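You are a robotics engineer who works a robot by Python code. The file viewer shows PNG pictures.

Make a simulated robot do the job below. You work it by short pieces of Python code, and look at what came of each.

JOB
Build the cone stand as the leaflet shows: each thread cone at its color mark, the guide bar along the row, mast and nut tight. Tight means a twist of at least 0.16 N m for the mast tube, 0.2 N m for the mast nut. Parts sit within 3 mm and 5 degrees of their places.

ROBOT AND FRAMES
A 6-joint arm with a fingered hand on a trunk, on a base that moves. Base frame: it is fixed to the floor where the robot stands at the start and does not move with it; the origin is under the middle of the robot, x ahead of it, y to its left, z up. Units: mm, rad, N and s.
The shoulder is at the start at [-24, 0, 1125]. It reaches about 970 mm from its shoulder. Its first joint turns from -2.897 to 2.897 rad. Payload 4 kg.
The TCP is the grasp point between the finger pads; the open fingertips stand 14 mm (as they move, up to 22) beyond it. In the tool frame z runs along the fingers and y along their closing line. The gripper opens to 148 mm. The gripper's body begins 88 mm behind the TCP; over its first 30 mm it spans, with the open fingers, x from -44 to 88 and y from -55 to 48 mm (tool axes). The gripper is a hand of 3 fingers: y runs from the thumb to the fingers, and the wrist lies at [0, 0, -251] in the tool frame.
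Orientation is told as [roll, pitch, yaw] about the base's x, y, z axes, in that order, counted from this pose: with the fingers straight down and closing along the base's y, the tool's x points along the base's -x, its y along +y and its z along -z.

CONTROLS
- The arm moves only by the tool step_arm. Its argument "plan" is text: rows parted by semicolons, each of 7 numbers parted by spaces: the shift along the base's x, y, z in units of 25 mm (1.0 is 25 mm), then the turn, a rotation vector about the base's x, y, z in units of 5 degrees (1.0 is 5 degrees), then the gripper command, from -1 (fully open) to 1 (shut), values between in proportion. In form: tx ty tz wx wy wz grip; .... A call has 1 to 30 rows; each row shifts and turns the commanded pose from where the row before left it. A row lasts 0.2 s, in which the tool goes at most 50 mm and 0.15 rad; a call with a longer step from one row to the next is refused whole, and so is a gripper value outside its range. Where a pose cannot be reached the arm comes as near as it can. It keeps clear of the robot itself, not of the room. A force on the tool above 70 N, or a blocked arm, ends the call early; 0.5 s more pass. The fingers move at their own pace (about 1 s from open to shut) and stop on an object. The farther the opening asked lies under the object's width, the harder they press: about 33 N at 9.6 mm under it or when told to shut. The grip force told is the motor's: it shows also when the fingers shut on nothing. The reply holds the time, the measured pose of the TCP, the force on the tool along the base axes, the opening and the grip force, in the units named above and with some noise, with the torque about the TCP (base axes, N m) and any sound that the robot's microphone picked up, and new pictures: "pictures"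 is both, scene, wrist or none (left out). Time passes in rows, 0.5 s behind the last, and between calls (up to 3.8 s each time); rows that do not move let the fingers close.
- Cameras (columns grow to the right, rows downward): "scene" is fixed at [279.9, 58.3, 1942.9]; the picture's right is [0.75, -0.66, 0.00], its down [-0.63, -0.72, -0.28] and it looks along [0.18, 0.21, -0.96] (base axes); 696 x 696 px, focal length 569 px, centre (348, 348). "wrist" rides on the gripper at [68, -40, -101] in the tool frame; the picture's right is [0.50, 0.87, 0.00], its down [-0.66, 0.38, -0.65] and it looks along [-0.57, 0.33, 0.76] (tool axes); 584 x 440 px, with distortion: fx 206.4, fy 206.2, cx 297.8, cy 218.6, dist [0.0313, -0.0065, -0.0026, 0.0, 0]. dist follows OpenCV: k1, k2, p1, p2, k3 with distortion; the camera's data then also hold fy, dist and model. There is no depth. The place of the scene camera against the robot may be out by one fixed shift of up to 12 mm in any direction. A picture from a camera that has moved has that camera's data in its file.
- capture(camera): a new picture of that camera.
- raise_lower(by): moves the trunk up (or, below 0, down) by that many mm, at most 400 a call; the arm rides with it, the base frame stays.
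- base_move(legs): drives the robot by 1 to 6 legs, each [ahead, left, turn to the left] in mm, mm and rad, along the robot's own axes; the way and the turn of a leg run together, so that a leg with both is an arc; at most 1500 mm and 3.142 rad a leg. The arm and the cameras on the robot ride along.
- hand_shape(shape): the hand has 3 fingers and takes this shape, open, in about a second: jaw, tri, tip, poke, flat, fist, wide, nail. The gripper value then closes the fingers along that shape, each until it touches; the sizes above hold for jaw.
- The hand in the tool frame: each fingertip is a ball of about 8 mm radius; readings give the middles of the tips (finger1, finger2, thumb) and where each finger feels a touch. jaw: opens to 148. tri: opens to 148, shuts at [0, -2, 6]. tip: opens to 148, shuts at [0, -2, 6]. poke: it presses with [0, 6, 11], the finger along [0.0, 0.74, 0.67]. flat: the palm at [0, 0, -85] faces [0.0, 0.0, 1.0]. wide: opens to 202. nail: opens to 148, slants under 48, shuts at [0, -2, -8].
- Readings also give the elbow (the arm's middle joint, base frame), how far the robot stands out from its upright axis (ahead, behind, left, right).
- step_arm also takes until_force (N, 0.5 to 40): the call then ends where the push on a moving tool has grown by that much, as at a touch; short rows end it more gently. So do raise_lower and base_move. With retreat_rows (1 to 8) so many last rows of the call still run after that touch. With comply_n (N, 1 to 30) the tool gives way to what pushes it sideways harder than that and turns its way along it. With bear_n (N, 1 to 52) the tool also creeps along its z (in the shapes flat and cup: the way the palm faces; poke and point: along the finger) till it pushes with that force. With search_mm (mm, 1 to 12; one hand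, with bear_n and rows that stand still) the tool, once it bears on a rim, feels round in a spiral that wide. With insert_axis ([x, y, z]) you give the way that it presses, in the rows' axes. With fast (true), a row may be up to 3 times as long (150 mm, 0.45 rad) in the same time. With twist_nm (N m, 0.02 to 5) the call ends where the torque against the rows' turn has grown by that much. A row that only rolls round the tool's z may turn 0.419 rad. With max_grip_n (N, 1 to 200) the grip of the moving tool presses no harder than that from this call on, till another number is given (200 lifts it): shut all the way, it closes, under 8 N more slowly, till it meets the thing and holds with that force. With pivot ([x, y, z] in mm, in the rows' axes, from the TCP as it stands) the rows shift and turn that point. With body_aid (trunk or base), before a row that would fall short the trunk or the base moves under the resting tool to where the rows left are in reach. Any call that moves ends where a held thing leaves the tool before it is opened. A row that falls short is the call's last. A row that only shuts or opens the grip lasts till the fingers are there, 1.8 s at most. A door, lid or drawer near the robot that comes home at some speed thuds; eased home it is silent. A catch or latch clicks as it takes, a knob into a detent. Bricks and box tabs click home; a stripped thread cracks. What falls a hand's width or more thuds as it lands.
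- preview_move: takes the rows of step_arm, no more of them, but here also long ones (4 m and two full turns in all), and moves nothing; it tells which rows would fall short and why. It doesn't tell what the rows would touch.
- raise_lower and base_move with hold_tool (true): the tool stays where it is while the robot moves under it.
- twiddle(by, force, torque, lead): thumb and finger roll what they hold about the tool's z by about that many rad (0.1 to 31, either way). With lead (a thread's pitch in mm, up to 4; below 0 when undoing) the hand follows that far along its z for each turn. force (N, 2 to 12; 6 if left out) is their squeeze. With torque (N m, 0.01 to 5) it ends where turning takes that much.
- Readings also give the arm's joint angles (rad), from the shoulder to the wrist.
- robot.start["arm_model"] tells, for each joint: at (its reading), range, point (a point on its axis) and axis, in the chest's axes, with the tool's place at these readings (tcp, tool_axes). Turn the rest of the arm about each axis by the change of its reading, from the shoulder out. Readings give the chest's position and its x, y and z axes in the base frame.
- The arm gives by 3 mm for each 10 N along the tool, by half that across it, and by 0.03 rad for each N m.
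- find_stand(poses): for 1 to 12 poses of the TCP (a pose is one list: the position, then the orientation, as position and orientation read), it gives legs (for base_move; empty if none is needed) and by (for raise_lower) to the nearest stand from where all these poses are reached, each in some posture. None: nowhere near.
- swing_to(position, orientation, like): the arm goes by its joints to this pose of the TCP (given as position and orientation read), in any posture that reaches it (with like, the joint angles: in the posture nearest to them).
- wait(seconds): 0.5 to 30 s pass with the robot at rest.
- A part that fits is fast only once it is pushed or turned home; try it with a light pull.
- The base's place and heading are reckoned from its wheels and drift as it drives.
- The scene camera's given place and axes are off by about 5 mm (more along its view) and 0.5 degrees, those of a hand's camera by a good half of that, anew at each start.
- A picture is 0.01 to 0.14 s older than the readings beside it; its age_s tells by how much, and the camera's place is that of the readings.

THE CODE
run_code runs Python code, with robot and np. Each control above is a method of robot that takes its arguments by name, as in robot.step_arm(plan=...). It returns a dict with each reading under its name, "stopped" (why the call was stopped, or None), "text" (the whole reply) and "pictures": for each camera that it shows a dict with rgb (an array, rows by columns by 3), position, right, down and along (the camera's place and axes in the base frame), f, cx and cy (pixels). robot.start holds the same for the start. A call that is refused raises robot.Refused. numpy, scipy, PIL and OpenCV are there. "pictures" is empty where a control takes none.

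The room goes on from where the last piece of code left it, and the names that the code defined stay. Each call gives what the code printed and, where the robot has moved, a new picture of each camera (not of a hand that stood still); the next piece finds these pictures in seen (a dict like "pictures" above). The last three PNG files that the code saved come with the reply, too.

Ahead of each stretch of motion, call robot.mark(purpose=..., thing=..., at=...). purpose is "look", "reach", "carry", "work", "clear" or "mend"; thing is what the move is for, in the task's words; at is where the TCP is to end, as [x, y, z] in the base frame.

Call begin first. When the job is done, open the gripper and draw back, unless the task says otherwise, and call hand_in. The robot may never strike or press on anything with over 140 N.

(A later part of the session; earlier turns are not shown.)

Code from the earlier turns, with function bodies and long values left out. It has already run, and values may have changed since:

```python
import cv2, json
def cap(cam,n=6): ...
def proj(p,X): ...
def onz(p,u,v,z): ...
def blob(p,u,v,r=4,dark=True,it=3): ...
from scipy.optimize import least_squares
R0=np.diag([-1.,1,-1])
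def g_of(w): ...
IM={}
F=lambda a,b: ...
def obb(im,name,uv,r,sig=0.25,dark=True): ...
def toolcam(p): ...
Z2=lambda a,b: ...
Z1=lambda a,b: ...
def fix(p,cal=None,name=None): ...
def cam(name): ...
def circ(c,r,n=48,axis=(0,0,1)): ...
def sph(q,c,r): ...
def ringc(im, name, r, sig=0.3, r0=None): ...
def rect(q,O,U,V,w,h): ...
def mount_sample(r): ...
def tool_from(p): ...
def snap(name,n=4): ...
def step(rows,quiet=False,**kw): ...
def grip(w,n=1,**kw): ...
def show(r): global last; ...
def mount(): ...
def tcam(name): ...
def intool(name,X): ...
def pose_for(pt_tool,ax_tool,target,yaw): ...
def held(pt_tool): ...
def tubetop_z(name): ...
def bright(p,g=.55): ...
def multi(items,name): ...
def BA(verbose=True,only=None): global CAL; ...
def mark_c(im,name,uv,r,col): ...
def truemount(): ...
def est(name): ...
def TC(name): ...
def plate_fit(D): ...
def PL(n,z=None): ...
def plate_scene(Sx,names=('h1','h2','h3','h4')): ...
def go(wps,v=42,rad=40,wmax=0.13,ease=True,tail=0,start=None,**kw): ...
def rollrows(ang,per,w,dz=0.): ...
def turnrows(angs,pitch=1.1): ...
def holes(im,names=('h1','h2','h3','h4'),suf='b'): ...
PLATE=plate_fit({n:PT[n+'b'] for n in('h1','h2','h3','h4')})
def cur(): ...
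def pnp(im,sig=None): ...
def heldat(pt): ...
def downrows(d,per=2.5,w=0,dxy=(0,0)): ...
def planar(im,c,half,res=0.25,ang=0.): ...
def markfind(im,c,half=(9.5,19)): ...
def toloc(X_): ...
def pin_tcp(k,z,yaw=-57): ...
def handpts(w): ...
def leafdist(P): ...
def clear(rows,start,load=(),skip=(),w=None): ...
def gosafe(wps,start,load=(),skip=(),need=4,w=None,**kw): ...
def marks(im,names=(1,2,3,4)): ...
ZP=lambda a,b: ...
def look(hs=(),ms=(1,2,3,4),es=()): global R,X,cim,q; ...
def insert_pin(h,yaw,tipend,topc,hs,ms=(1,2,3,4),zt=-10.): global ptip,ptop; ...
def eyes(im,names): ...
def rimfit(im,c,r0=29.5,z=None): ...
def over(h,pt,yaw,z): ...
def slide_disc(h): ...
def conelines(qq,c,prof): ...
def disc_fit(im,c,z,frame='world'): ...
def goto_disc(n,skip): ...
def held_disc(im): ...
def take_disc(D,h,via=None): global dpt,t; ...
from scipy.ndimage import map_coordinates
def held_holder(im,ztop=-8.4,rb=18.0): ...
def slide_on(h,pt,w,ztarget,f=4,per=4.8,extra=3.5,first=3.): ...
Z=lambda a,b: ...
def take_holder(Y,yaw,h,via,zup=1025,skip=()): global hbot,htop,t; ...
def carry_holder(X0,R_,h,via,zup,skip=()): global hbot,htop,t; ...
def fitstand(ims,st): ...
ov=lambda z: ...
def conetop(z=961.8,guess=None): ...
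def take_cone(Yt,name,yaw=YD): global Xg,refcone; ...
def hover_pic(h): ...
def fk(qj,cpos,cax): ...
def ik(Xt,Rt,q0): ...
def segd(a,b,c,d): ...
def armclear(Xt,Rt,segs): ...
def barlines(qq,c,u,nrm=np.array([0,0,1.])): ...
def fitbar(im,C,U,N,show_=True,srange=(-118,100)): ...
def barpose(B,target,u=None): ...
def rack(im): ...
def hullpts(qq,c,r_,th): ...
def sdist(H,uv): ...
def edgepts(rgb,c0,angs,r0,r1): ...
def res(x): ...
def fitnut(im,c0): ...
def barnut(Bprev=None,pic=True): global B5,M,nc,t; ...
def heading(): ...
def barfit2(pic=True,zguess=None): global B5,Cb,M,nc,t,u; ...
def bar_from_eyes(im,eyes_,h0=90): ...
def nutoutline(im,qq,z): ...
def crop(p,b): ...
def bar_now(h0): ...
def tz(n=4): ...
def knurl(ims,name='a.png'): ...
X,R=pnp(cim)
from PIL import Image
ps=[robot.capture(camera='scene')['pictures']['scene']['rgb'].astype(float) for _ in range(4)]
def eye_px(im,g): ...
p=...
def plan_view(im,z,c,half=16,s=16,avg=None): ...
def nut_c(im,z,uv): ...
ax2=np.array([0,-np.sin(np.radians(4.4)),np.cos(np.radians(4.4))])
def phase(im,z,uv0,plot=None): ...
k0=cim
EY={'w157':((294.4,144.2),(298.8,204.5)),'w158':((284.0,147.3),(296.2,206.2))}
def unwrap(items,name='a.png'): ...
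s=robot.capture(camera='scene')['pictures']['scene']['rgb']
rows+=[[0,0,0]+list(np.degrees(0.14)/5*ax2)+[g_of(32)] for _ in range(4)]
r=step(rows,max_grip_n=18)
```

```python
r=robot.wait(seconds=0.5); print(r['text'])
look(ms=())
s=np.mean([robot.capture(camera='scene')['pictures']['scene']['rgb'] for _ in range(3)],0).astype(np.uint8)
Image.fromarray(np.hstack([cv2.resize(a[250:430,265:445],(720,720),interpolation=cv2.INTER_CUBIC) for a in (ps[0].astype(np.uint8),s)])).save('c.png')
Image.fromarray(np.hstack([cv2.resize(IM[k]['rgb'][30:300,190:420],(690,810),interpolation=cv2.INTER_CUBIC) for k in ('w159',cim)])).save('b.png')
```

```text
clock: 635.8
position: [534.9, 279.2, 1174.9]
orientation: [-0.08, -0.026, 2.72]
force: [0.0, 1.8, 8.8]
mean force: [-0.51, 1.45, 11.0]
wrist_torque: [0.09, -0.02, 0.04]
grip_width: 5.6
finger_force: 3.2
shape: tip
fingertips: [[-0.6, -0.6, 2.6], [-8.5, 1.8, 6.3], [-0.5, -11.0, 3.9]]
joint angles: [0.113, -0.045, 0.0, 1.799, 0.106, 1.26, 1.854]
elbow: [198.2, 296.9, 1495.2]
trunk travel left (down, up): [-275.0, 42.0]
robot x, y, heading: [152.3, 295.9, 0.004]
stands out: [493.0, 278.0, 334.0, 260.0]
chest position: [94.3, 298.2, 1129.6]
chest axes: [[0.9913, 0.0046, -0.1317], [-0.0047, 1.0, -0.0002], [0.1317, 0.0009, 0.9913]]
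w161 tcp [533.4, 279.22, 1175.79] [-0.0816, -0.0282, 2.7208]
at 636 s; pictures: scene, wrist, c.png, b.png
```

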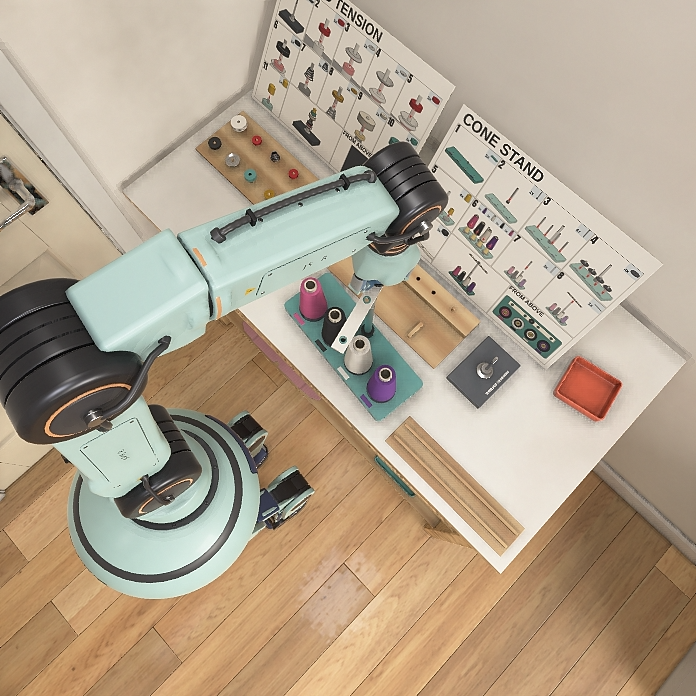

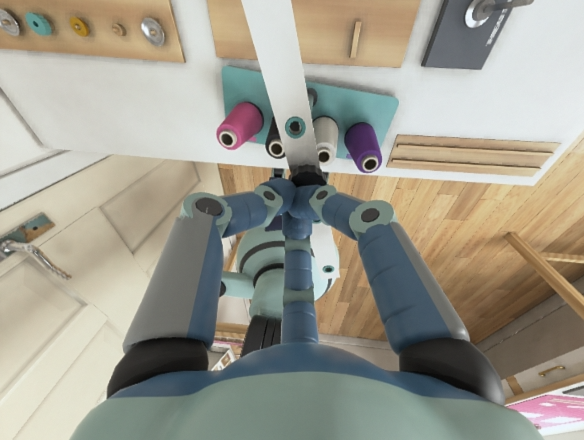

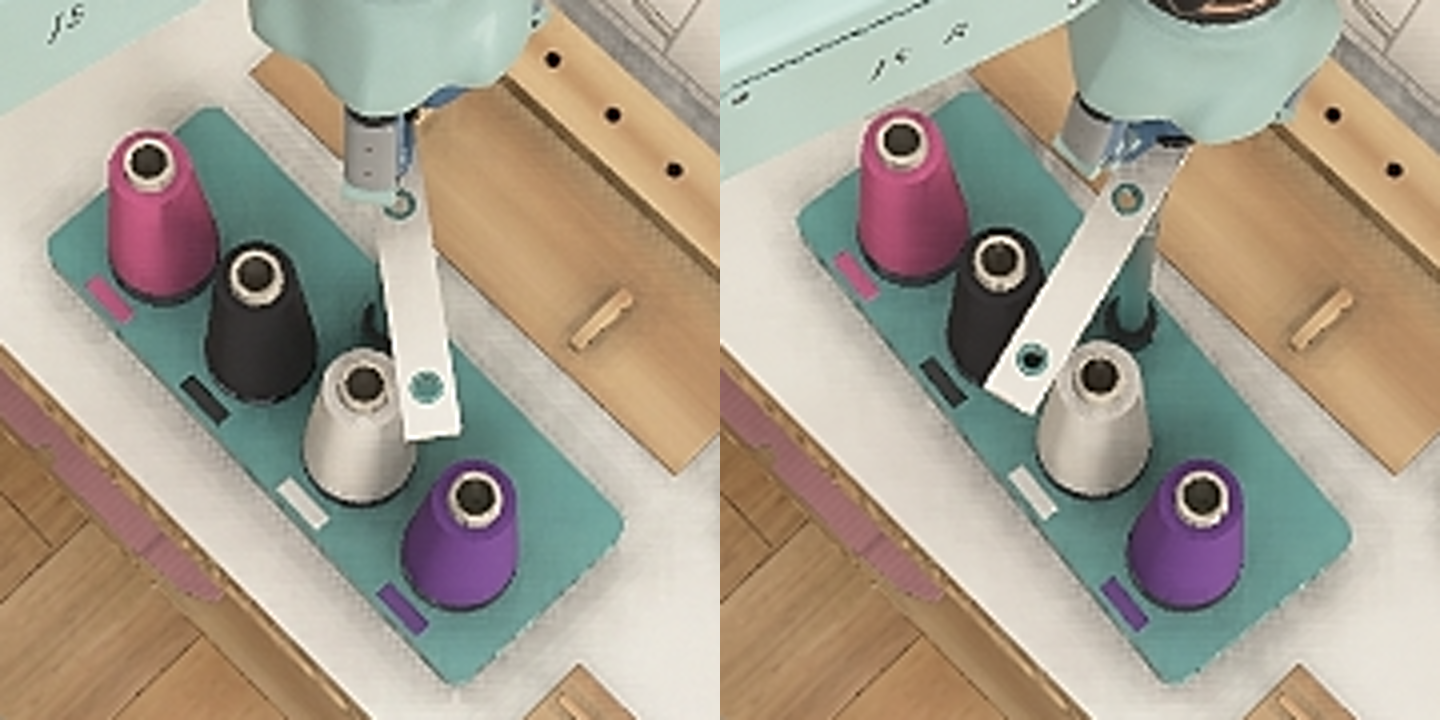

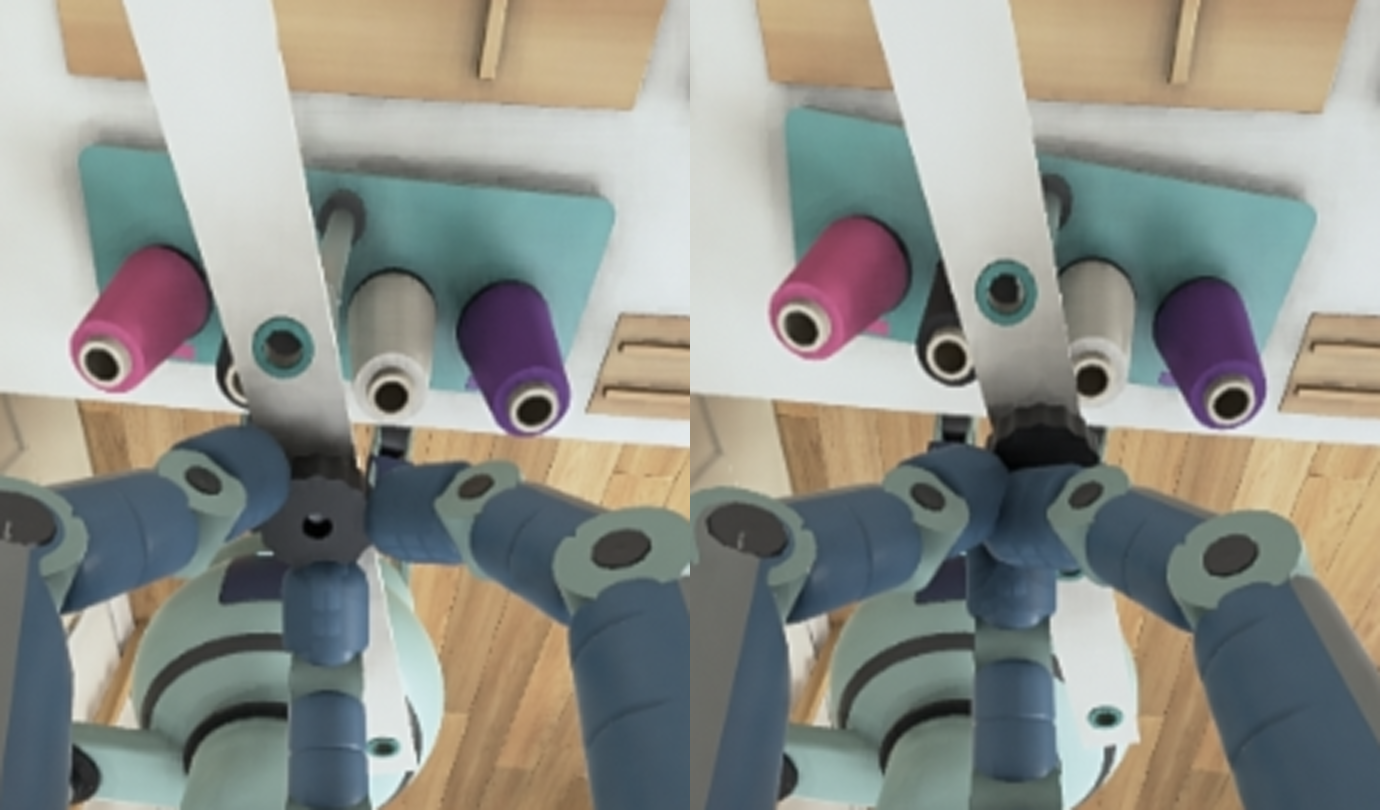

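```python
robot.mark(purpose='mend',thing='mast nut',at=[543,286,1193])
rows=[[0,0,4/25,0,0,0,g_of(6)],[0,0,4/25,0,0,0,g_of(6)],[0,0,4/25,0,0,0,g_of(14)]]
rows+=[[4.5/25,3/25,3.5/25,-2.3/5,0,0,g_of(w)] for w in (26,36)]
r=step(rows,max_grip_n=200)
print(r['fingertips'],r.get('touch'),r.get('heard'))
look(ms=())
multi([(IM[cim],(250,130,350,230),8,None)],'b.png')
```

```text
t 637.3 pos [545.8, 283.9, 1189.5] ori [-0.006, 0.004, 2.716] F [0.4, -0.4, -0.5] T [-0.01, 0.03, -0.02] w 35.8 ff 0.0 stopped: None
[[22.4, 12.5, 6.4], [-23.3, 13.0, 6.4], [0.0, -25.7, 6.4]] None None
w162 tcp [543.74, 283.89, 1190.24] [-0.0069, 0.0027, 2.7173]
at 637 s; pictures: scene, wrist, b.png
```

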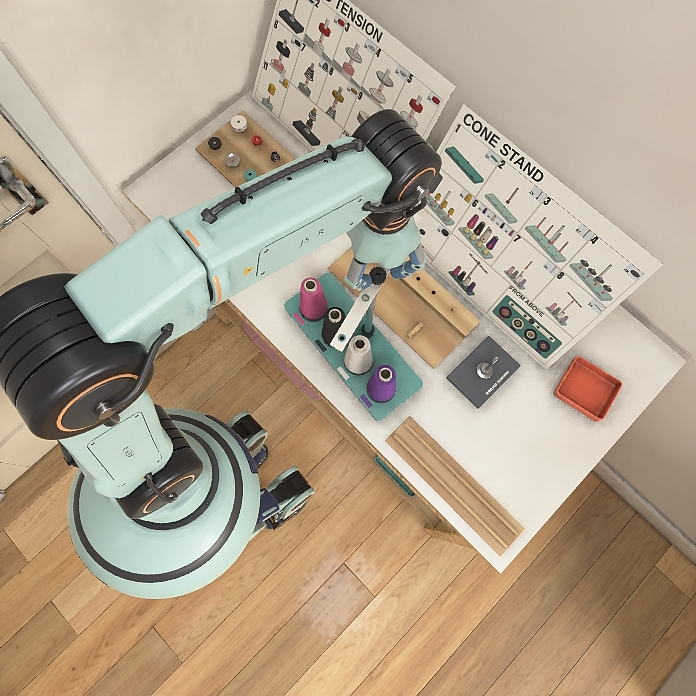

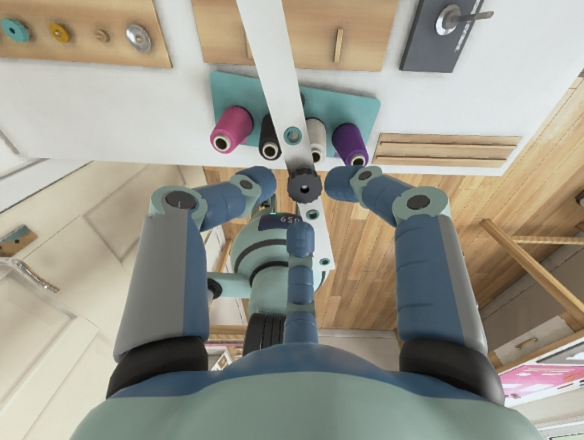

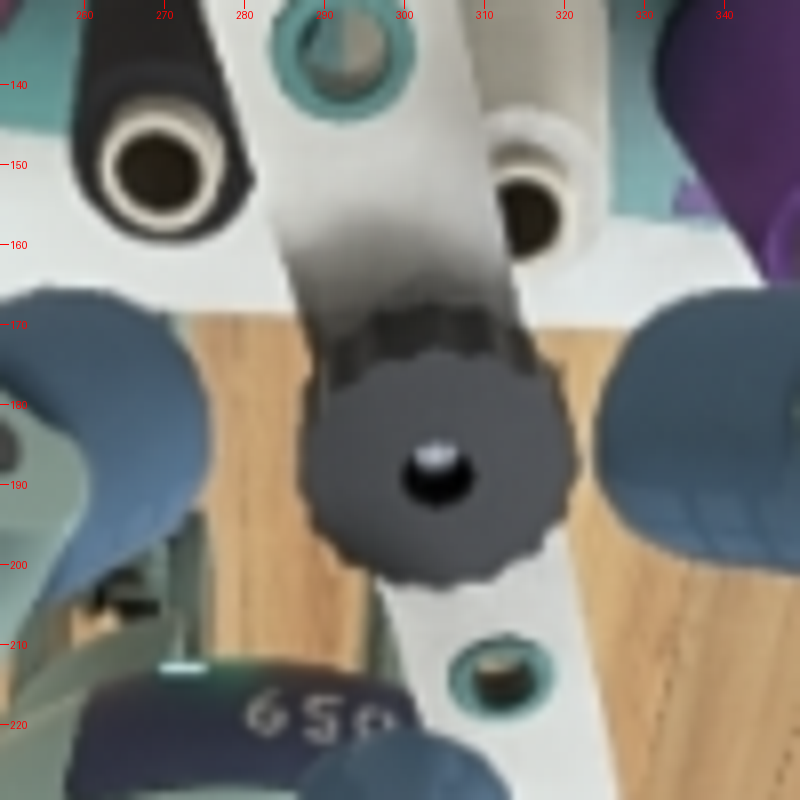

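```python
sc=cap('scene',8); S=fix(sc)
bef=np.mean(ps,0).astype(np.uint8)
def rect(rgb,z,x0=400,x1=600,y0=110,y1=480,s=2):
    xs=np.arange(x0,x1,1/s); ys=np.arange(y0,y1,1/s); xx,yy=np.meshgrid(xs,ys)
    uv=proj(S,np.c_[xx.ravel(),yy.ravel(),np.full(xx.size,z)])
    return np.stack([map_coordinates(rgb[...,k].astype(np.float32),[uv[:,1],uv[:,0]],order=3).reshape(xx.shape) for k in range(3)],-1)
def samp(rgb,P):
    uv=proj(S,P); return np.stack([map_coordinates(cv2.GaussianBlur(rgb[...,k].astype(np.float32),(0,0),.6),[uv[:,1],uv[:,0]],order=1) for k in range(3)],-1)
# plate-plane strips that are seen in both: front strip with the marks, purple end, pink front corner
pts=[]
for lx in np.arange(-58,-31,1.):
    for ly in np.arange(-160,160,1.): pts.append((lx,ly))
for lx in np.arange(-31,80,1.):
    for ly in np.arange(-160,-140,1.): pts.append((lx,ly))
pts=np.array(pts)
def world(pl,pts,z=870.3):
    c,s=np.cos(pl[2]),np.sin(pl[2]); return np.c_[pl[0]+c*pts[:,0]-s*pts[:,1],pl[1]+s*pts[:,0]+c*pts[:,1],np.full(len(pts),z)]
PLATE_OLD=np.array(PLATE,float).copy()
ref=samp(bef,world(PLATE_OLD,pts))
def platefit(rgb,x0):
    f=lambda x:(samp(rgb,world([x[0],x[1],x[2]/200],pts))*x[3]-ref).ravel()
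    s=least_squares(f,[x0[0],x0[1],x0[2]*200,1],loss='soft_l1',f_scale=8,diff_step=None,x_scale=[1,1,1,.01]); return np.array([s.x[0],s.x[1],s.x[2]/200]),np.sqrt(np.mean(s.fun**2))
pl,e=platefit(sc['rgb'],PLATE_OLD+[8.4,-2,-0.075]); print(pl.round(4).tolist(),np.degrees(pl[2]).round(2),e, 'old',PLATE_OLD.round(4).tolist())
PLATE[:]=pl
print('stud',PL('stud').round(2).tolist(),'row',90+np.degrees(PLATE[2]))
z=X[2]-1166.3
c=onz(TC(cim),304.2,188.5,z); M=R.as_matrix()@R0; print('nut',(X+M@c).round(1).tolist(),c.round(1).tolist())
e1=onz(TC(cim),292.3,136.0,z+13.7); e2=onz(TC(cim),312.0,214.0,z+13.7); print('bar dir tool',np.degrees(np.arctan2(*(e1-e2)[[1,0]])).round(1),np.linalg.norm(e1-e2).round(1),((e1+e2)/2).round(1).tolist())
d=M@(e1-e2); print('bar heading',np.degrees(np.arctan2(d[1],d[0])).round(1))
print('nut by scene',onz(S,*blob(sc,377.5,274.5,r=3.2),1166.3).round(1).tolist())
unwrap([(cim,z,(304.2,188.5))])
Image.fromarray(cv2.resize(sc['rgb'][250:430,265:445],(900,900),interpolation=cv2.INTER_CUBIC)).save('c.png')
```

```text
[491.8692, 291.3225, -0.0482] -2.76 5.233649721020873 old [482.1244, 293.0459, 0.0255]
stud [544.11, 288.8, 870.3] row 87.23610544730627
nut [544.5, 281.4, 1166.3] [1.3, 3.0, 23.7]
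bar dir tool -43.4 68.1 [-0.1, 3.6, 37.4]
bar heading 19.1
nut by scene [541.9, 280.5, 1166.3]
at 637 s; pictures: a.png, c.png
```

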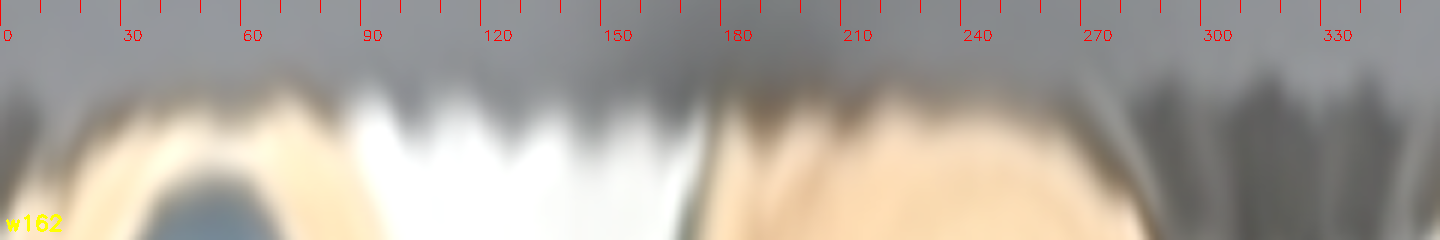

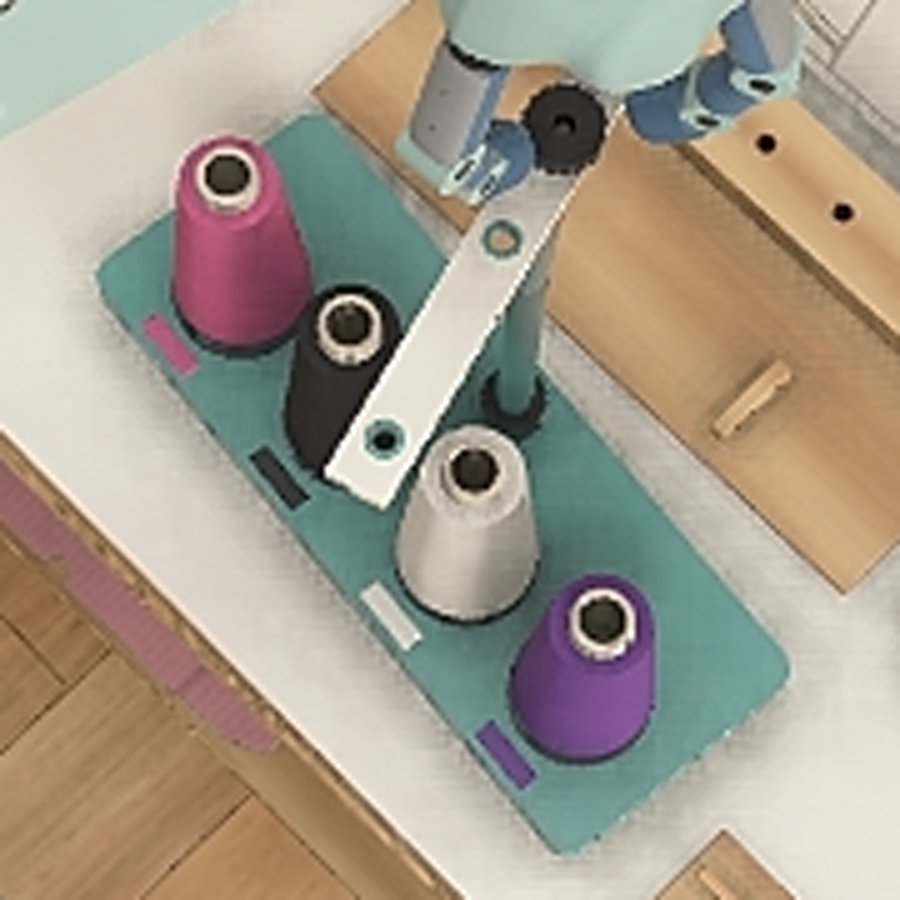

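```python
robot.mark(purpose='reach',thing='mast nut',at=[544.3,282,1171.3])
rows=rollrows(-3.92,0.4,36)
r=step(rows)
look(); 
multi([(IM[cim],(250,130,350,230),8,None)],'b.png')
```

```text
t 639.9 pos [545.4, 284.4, 1189.8] ori [-0.005, -0.001, 0.356] F [0.2, -0.1, 0.5] T [0.02, -0.03, 0.0] w 36.1 ff 0.0 stopped: None
w163 tcp [543.59, 284.37, 1190.02] [-0.0057, -0.0006, 0.3546]
  m1 [0.26, -1.06]  m3 [0.29, -0.66]
w163 corr [-0.2  0.4  0.3  0.5  0.2 -0. ] res 0.3 tcp [544.11, 285.46, 1190.12] [-0.0052, -0.0006, 0.3546]
at 640 s; pictures: scene, wrist, b.png
```

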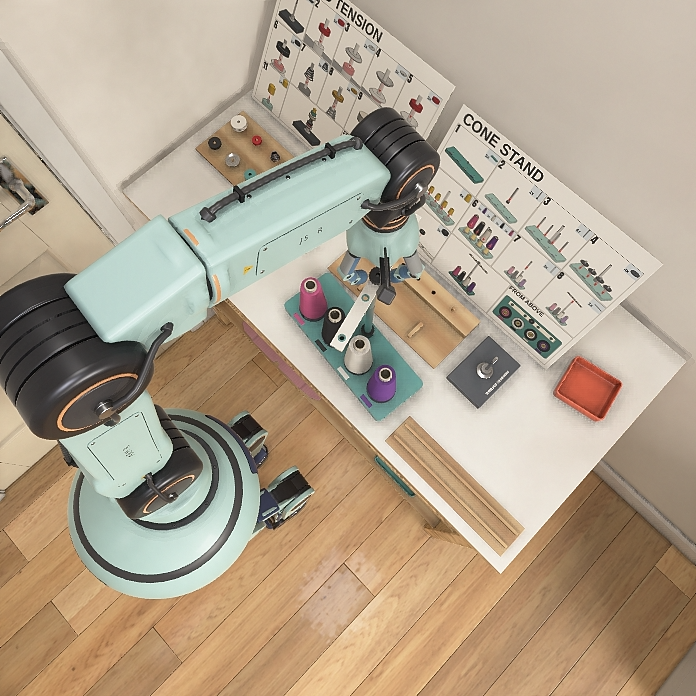

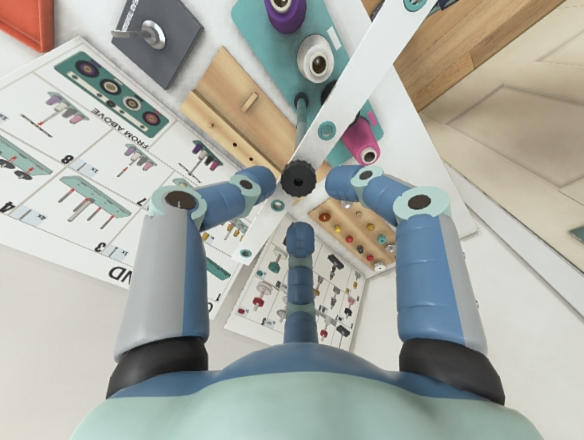

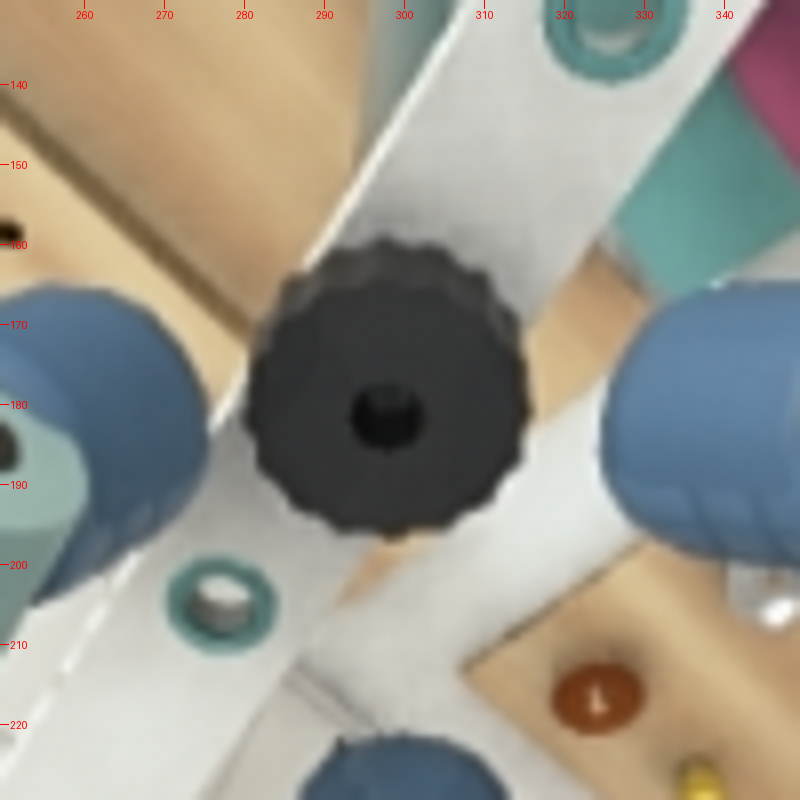

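```python
def relphase(im,z,uc,ue1,ue2=None,use=None):
    """knurl valley angle minus bar direction, mod 22.5 (tool frame; grows as the nut is turned on clockwise)"""
    t=TC(im); c=onz(t,*uc,z); e1=onz(t,*ue1,z+13.7); e2=onz(t,*ue2,z+13.7) if ue2 else c
    b=np.degrees(np.arctan2(*(e1-e2)[[1,0]]))
    col=phase(im,z,uc); g=col.mean(-1); an=np.arange(0,360,1.5); rr=np.arange(9.5,15.5,0.1)
    inn=g[:,(rr>10)&(rr<10.8)].mean(1); out=g[:,(rr>13.6)&(rr<14.2)].mean(1); mid=g[:,(rr>11.6)&(rr<12.8)].mean(1)
    ok=(np.abs(out-inn)>35)
    if use is not None: ok&=np.any([(an>=a)&(an<=b_) for a,b_ in use],0)
    f=np.where(ok,(mid-inn)/np.where(ok,out-inn,1),0)
    from scipy.ndimage import uniform_filter1d as uf
    m=uf(f*ok,15,mode='wrap')/np.maximum(uf(ok*1.,15,mode='wrap'),1e-3); w=ok*(uf(ok*1.,15,mode='wrap')>.7)
    zc=np.sum(w*(f-m)*np.exp(1j*np.radians(16*an))); ph=np.degrees(np.angle(zc))/16
    print(im,'valley',round(ph%22.5,1),'bar',round(b,1),'rel',round((ph-b)%22.5,1),'amp',round(abs(zc)/max(w.sum(),1),3),'n',int(w.sum())); return (ph-b)%22.5
z=X[2]-1166.3
c=onz(TC(cim),297.8,181.2,z); M=R.as_matrix()@R0; print('nut',(X+M@c).round(1).tolist(),c.round(1).tolist())
relphase('w163',z,(297.8,181.2),(326.4,131.0),(277.2,205.0))
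relphase('w162',23.9,(304.2,188.5),(292.3,136.0),(312.0,214.0))
relphase('w156',3.3,(299.5,204.5),(308.3,144.2),use=[(65,115),(190,235)])
relphase('w157',3.3,(298.8,204.5),(294.4,144.2),use=[(60,105),(180,235)])
# two views, mean of tool-frame offsets tells the true height of the nut
for zz in (22,23,24,25,26):
    a=onz(TC('w162'),304.2,188.5,zz); b=onz(TC('w163'),297.8,181.2,zz)
    Ma=est('w162')[1].as_matrix()@R0; Mb=est('w163')[1].as_matrix()@R0
    print(zz,(Ma@a).round(2).tolist(),(Mb@b).round(2).tolist())
```

```text
nut [541.7, 280.3, 1166.3] [4.1, -3.9, 23.8]
w163 valley 2.0 bar 1.2 rel 0.9 amp 0.067 n 179
w162 valley 0.7 bar -43.4 rel 21.6 amp 0.063 n 163
w156 valley 16.3 bar -21.3 rel 15.1 amp 0.104 n 51
w157 valley 3.9 bar -34.4 rel 15.7 amp 0.1 n 56
22 [1.15, -2.97, -22.01] [-3.13, -5.97, -21.98]
23 [0.53, -3.06, -23.01] [-2.75, -5.53, -22.98]
24 [-0.09, -3.15, -24.02] [-2.37, -5.08, -23.98]
25 [-0.71, -3.24, -25.02] [-2.0, -4.64, -24.98]
26 [-1.33, -3.33, -26.03] [-1.62, -4.19, -25.98]
at 640 s; pictures: none, as the robot has not moved
```

```python
robot.mark(purpose='reach',thing='mast nut',at=[542.3,281.9,1170.3])
dz=[-6,-6,-5,-2.8]; rows=[[(-0.9 if i<2 else 0)/25,(-1.7 if i<2 else 0)/25,dz[i]/25,(1.4 if i<2 else 0)/5,0,0,g_of(w)] for i,w in enumerate((36,36,36,32))]
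rows+=[[0]*6+[g_of(19.5)]]+[[0]*6+[g_of(19.5)]]
r=step(rows)
print(r['fingertips'],r.get('touch'),r.get('heard'))
look()
multi([(IM[cim],(250,130,350,230),8,None)],'b.png')
```

```text
t 642.1 pos [542.3, 281.4, 1169.3] ori [0.042, -0.015, 0.358] F [-1.0, -0.2, -0.6] T [-0.01, -0.02, 0.0] w 23.6 ff 9.3 stopped: None
  extra: {'mean force': [0.37, 0.2, 0.04], 'touch': [[11.4, 7.0, 5.0], [-10.3, 7.0, 5.5], [0.5, -12.5, 4.9]]}
[[16.0, 8.9, 5.6], [-16.1, 9.7, 4.9], [-0.7, -17.0, 4.6]] [[11.4, 7.0, 5.0], [-10.3, 7.0, 5.5], [0.5, -12.5, 4.9]] None
w164 tcp [541.84, 282.6, 1170.87] [0.0396, -0.012, 0.3581]
  m3 [0.38, 1.01]
w164 corr [-0.3 -0.7 -0.  -0.6  0.2  0.1] res 0.2 tcp [542.23, 282.46, 1170.58] [0.0391, -0.0116, 0.3581]
at 642 s; pictures: scene, wrist, b.png
```

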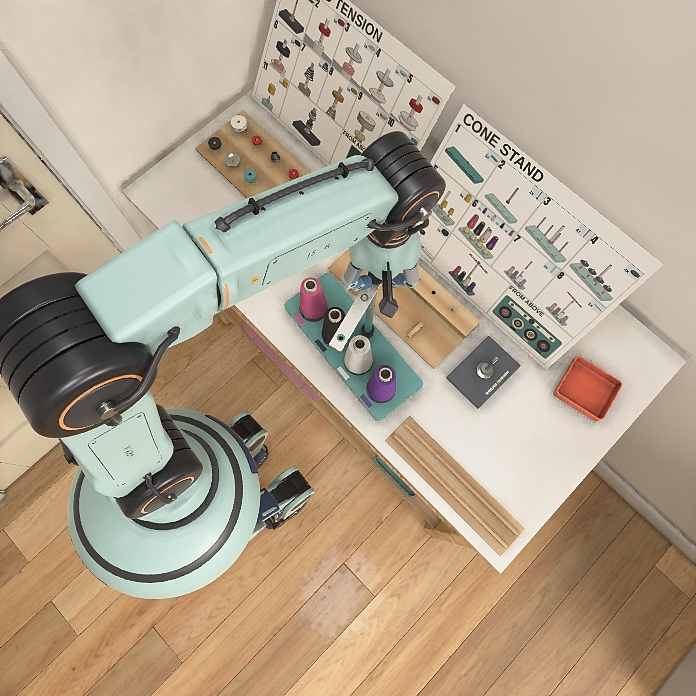

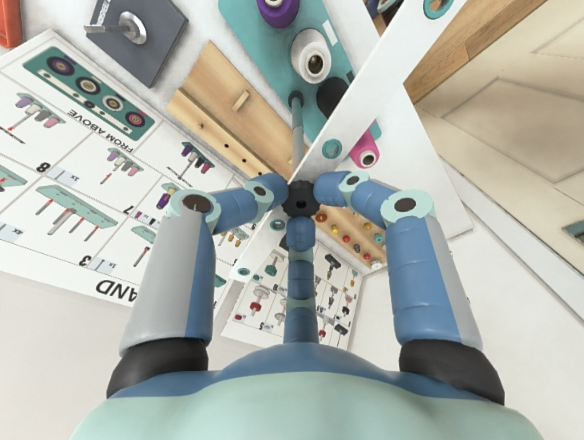

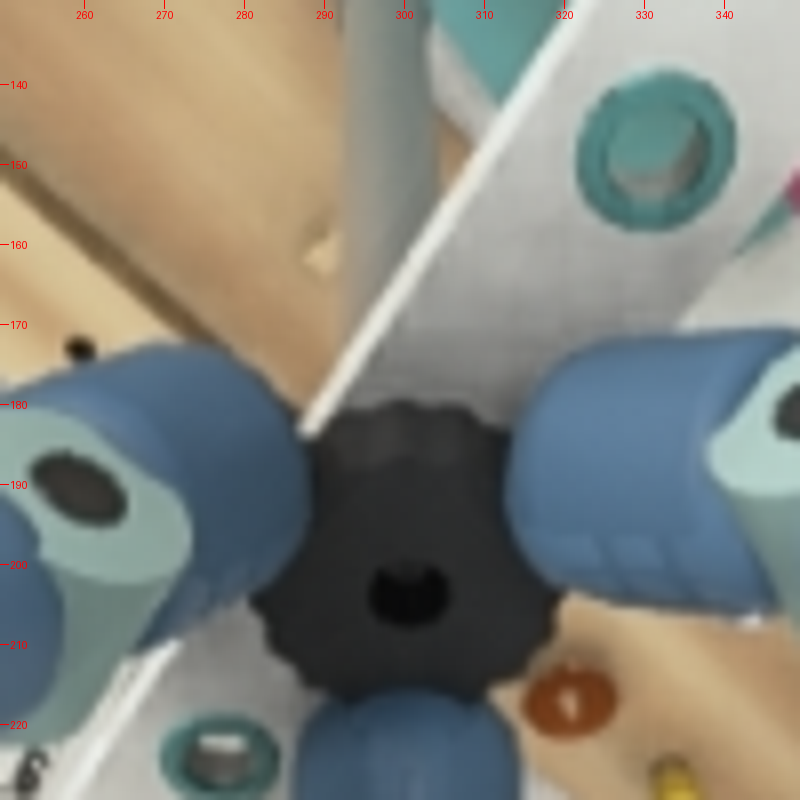

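```python
robot.mark(purpose='work',thing='mast nut',at=[544.7,301,1170])
n=10
dzs=[0.1,0.05,0,0,0,-0.3,-0.7,-0.8,-0.8,-0.8]
dys=[2.6,2.6,2.6,2.4,2.2,1.8,1.4,1.2,1.0,1.0]
rows=[[2.4/n/25,dys[i]/25,dzs[i]/25,-6.5*dys[i]/sum(dys)/5,0,0,g_of(19.5 if i<4 else 16.4)] for i in range(n)]+[[0]*6+[g_of(16.4)]]*2
r=step(rows)
print(r['fingertips'],r.get('touch'),r.get('mean force'))
look()
multi([(IM[cim],(250,130,350,230),8,None)],'b.png')
```

```text
t 644.9 pos [544.7, 300.0, 1168.2] ori [-0.065, 0.025, 0.359] F [-0.3, -2.0, 3.2] T [-0.03, -0.02, 0.06] w 24.0 ff 26.5 stopped: None
  extra: {'mean force': [0.23, -2.03, 3.73], 'touch': [[10.6, 5.7, 3.5], [-10.1, 6.4, 4.1], [0.8, -12.0, 5.4]]}
[[15.4, 8.5, 3.5], [-14.9, 8.5, 3.4], [-0.7, -17.0, 4.6]] [[10.6, 5.7, 3.5], [-10.1, 6.4, 4.1], [0.8, -12.0, 5.4]] [0.23, -2.03, 3.73]
w165 tcp [544.2, 299.0, 1169.05] [-0.0659, 0.0234, 0.3581]
  m3 [1.12, -1.13]
w165 corr [-0.7  0.7  0.1  0.6  0.6 -0. ] res 0.4 tcp [544.11, 300.39, 1168.94] [-0.0651, 0.0237, 0.3581]
at 645 s; pictures: scene, wrist, b.png
```

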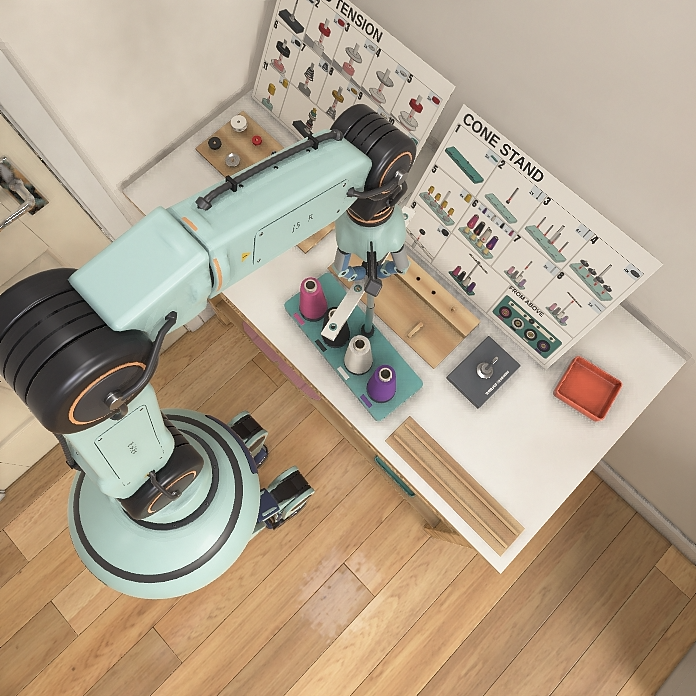

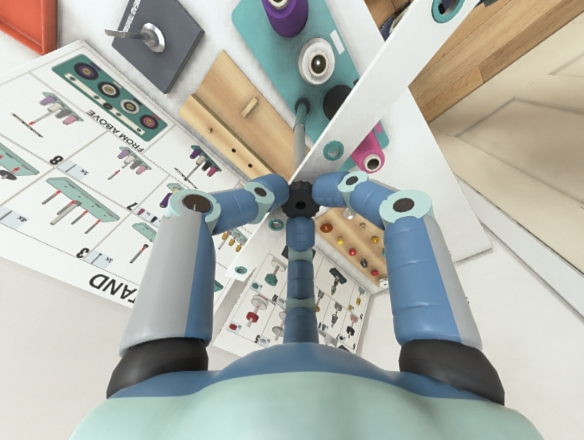

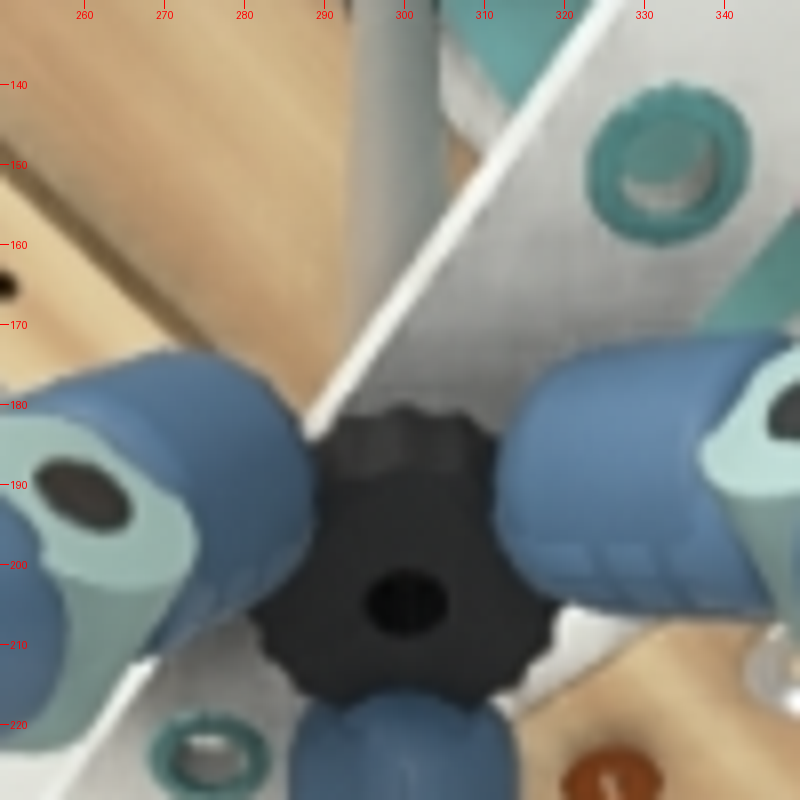

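```python
k0=cim
ax3=np.array([0,np.sin(np.radians(4.0)),np.cos(np.radians(4.0))])
rows=[[0,2/25,-1.2/25,0,0,0,g_of(16.4)] for _ in range(2)]
rows+=[[0,0.4/25,0]+list(-np.degrees(a)/5*ax3)+[g_of(13.3)] for a in (0.12,0.10,0.08,0.08,0.08,0.07)]
rows+=[[0,-2.5/25,3/25,0,0,0,g_of(33)],[0,-2.5/25,2/25,0,0,0,g_of(33)]]
try:
    r=step(rows,twist_nm=0.30,retreat_rows=2)
    if r['grip_width']<28:
        r1=r; r=step([[0,-2/25,3/25,0,0,0,g_of(33)]])
    print(r['text'])
    look()
    multi([(IM[cim],(250,130,350,230),8,None)],'b.png')
except robot.Refused as e: print('REFUSED',e)
```

```text
REFUSED retreat_rows goes with until_force, without body_aid, and is less than the rows
at 645 s; pictures: none, as the robot has not moved
```

```python
r=step(rows,twist_nm=0.26,pictures='none'); r1=r
if r['grip_width']<28:
    r=step([[0,-2.5/25,2/25,0,0,0,g_of(33)],[0,-1.5/25,1/25,0,0,0,g_of(33)]])
print(r1['text'])
look()
multi([(IM[cim],(250,130,350,230),8,None)],'b.png')
```

```text
t 648.0 pos [545.3, 302.6, 1168.3] ori [-0.068, -0.014, -0.172] F [0.6, -0.8, -0.2] T [0.0, 0.0, -0.04] w 32.6 ff 0.0 stopped: None
  extra: {'touch': [None, None, [0.1, -16.1, 4.8]]}
clock: 648.0
position: [545.3, 302.6, 1168.3]
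orientation: [-0.068, -0.014, -0.172]
force: [0.6, -0.8, -0.2]
wrist_torque: [0.0, 0.0, -0.04]
grip_width: 32.6
finger_force: 0.0
shape: tip
fingertips: [[19.3, 3.9, 3.1], [-14.9, 13.4, 4.5], [-0.7, -22.6, 5.3]]
touch: [-, -, [0.1, -16.1, 4.8]]
joint angles: [-0.052, -0.021, 0.0, 1.784, -0.08, 1.248, -1.316]
elbow: [204.2, 302.1, 1490.7]
joints allow a turn about the tool's z of: [4.189, -1.571]
trunk travel left (down, up): [-275.0, 42.0]
robot x, y, heading: [152.2, 295.8, 0.004]
stands out: [457.0, 278.0, 333.0, 260.0]
chest position: [94.4, 297.1, 1130.3]
chest axes: [[0.9912, 0.0047, -0.1322], [-0.0047, 1.0, 0.0001], [0.1322, 0.0006, 0.9912]]
w166 tcp [543.13, 300.73, 1171.25] [-0.0676, -0.0157, -0.1705]
  m1 [-0.12, -1.27]  m2 [0.44, -1.13]
w166 corr [-0.1  0.8  0.2  0.7  0.1 -0.3] res 0.8 tcp [543.68, 302.13, 1171.24] [-0.067, -0.0154, -0.1709]
at 648 s; pictures: scene, wrist, b.png
```

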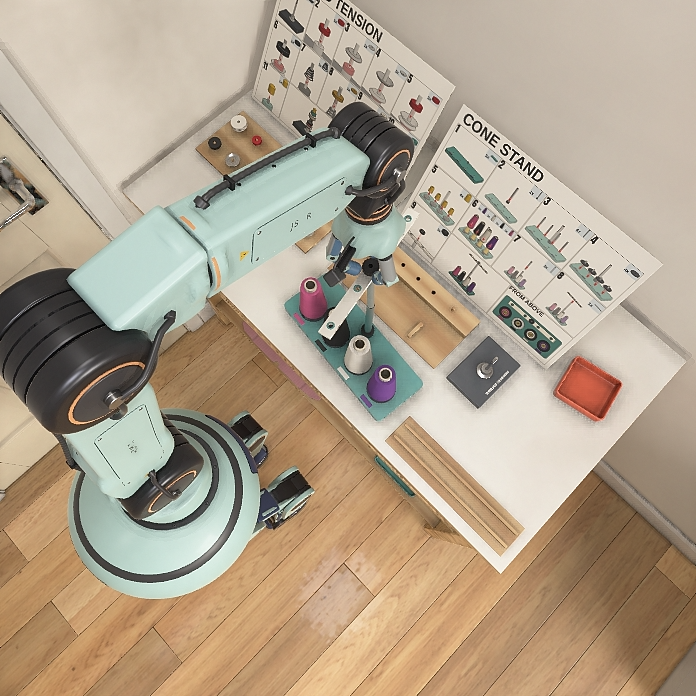

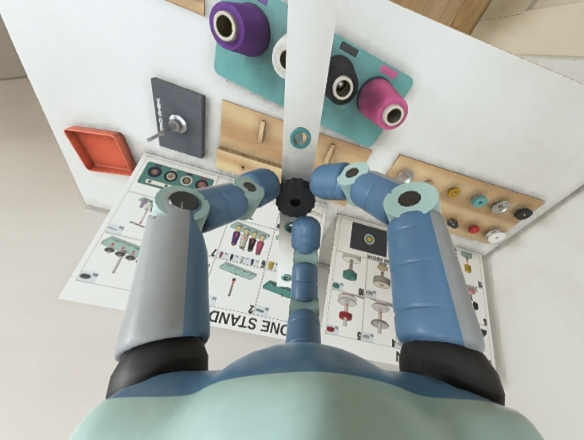

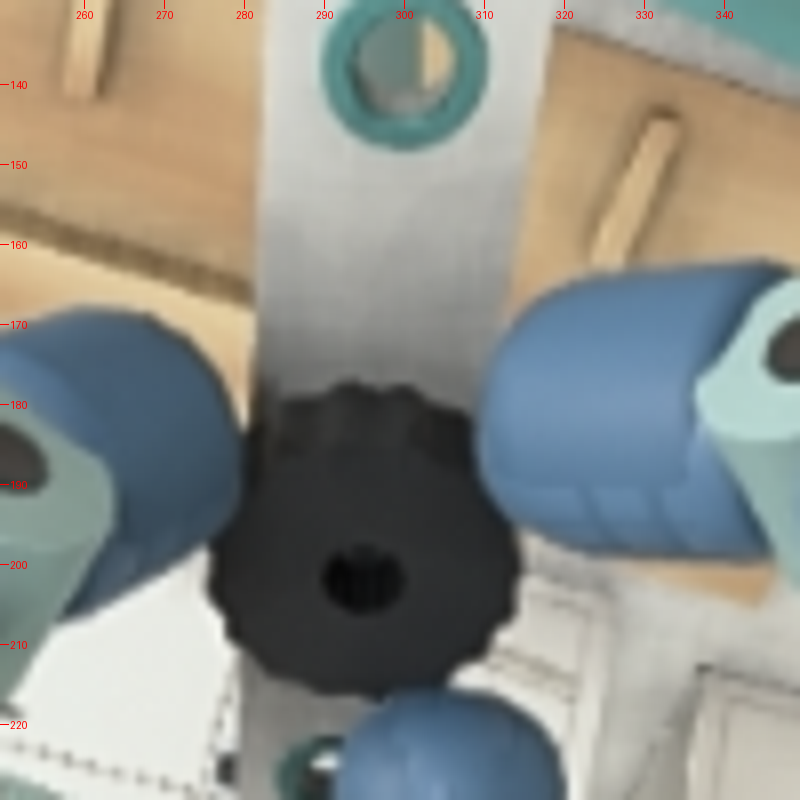

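```python
relphase('w164',4.5,(300.6,203.6),(331.6,148.2),(277.0,224.4),use=[(60,115),(185,240)])
relphase('w165',3.0,(300.2,204.8),(333.0,150.0),(275.8,224.4),use=[(60,115),(185,240)])
relphase('w166',4.5,(294.9,201.8),(300.1,137.8),None,use=[(40,110),(165,250)])
relphase('w166',4.5,(294.9,201.8),(300.1,137.8),(291.3,226.5),use=[(40,110),(165,250)])
unwrap([('w164',4.5,(300.6,203.6)),('w165',3.0,(300.2,204.8)),('w166',4.5,(294.9,201.8))])
sc=cap('scene',6); pl,e=platefit(sc['rgb'],np.array(PLATE)); print(pl.round(4).tolist(),e)
```

```text
w164 valley 0.8 bar 1.0 rel 22.3 amp 0.105 n 62
w165 valley 1.6 bar 2.8 rel 21.3 amp 0.113 n 62
w166 valley 19.9 bar -24.7 rel 22.1 amp 0.08 n 92
w166 valley 19.9 bar -24.5 rel 21.9 amp 0.08 n 92
[491.7454, 291.5085, -0.0456] 6.104225016036816
at 648 s; pictures: a.png
```

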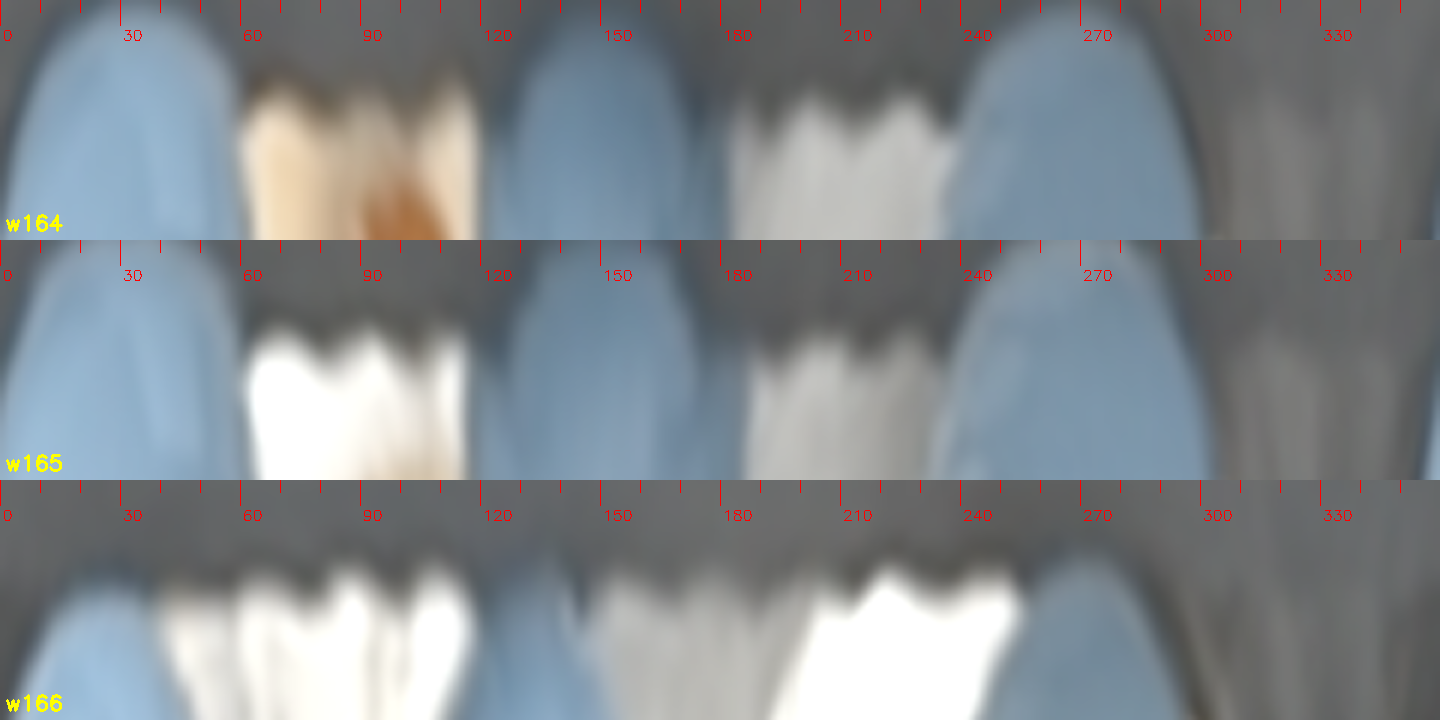

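```python
r=robot.wait(seconds=0.5); print(r['fingertips'],r.get('touch'),r['grip_width'],r['mean force'],r['joint angles'])
look()
multi([(IM[cim],(250,130,350,230),8,None)],'b.png')
```

```text
[[19.3, 3.9, 3.1], [-14.9, 13.4, 4.5], [-0.7, -22.6, 5.3]] [None, None, [-0.5, -14.9, 5.1]] 32.5 [0.39, -0.78, -0.17] [-0.052, -0.021, 0.0, 1.784, -0.08, 1.25, -1.316]
w167 tcp [543.11, 300.47, 1171.22] [-0.0682, -0.0156, -0.1707]
  m1 [-0.02, -1.31]  m2 [0.52, -1.24]
w167 corr [-0.2  0.8  0.2  0.7  0.2 -0.3] res 0.8 tcp [543.6, 301.93, 1171.2] [-0.0675, -0.0153, -0.171]
at 649 s; pictures: scene, wrist, b.png
```

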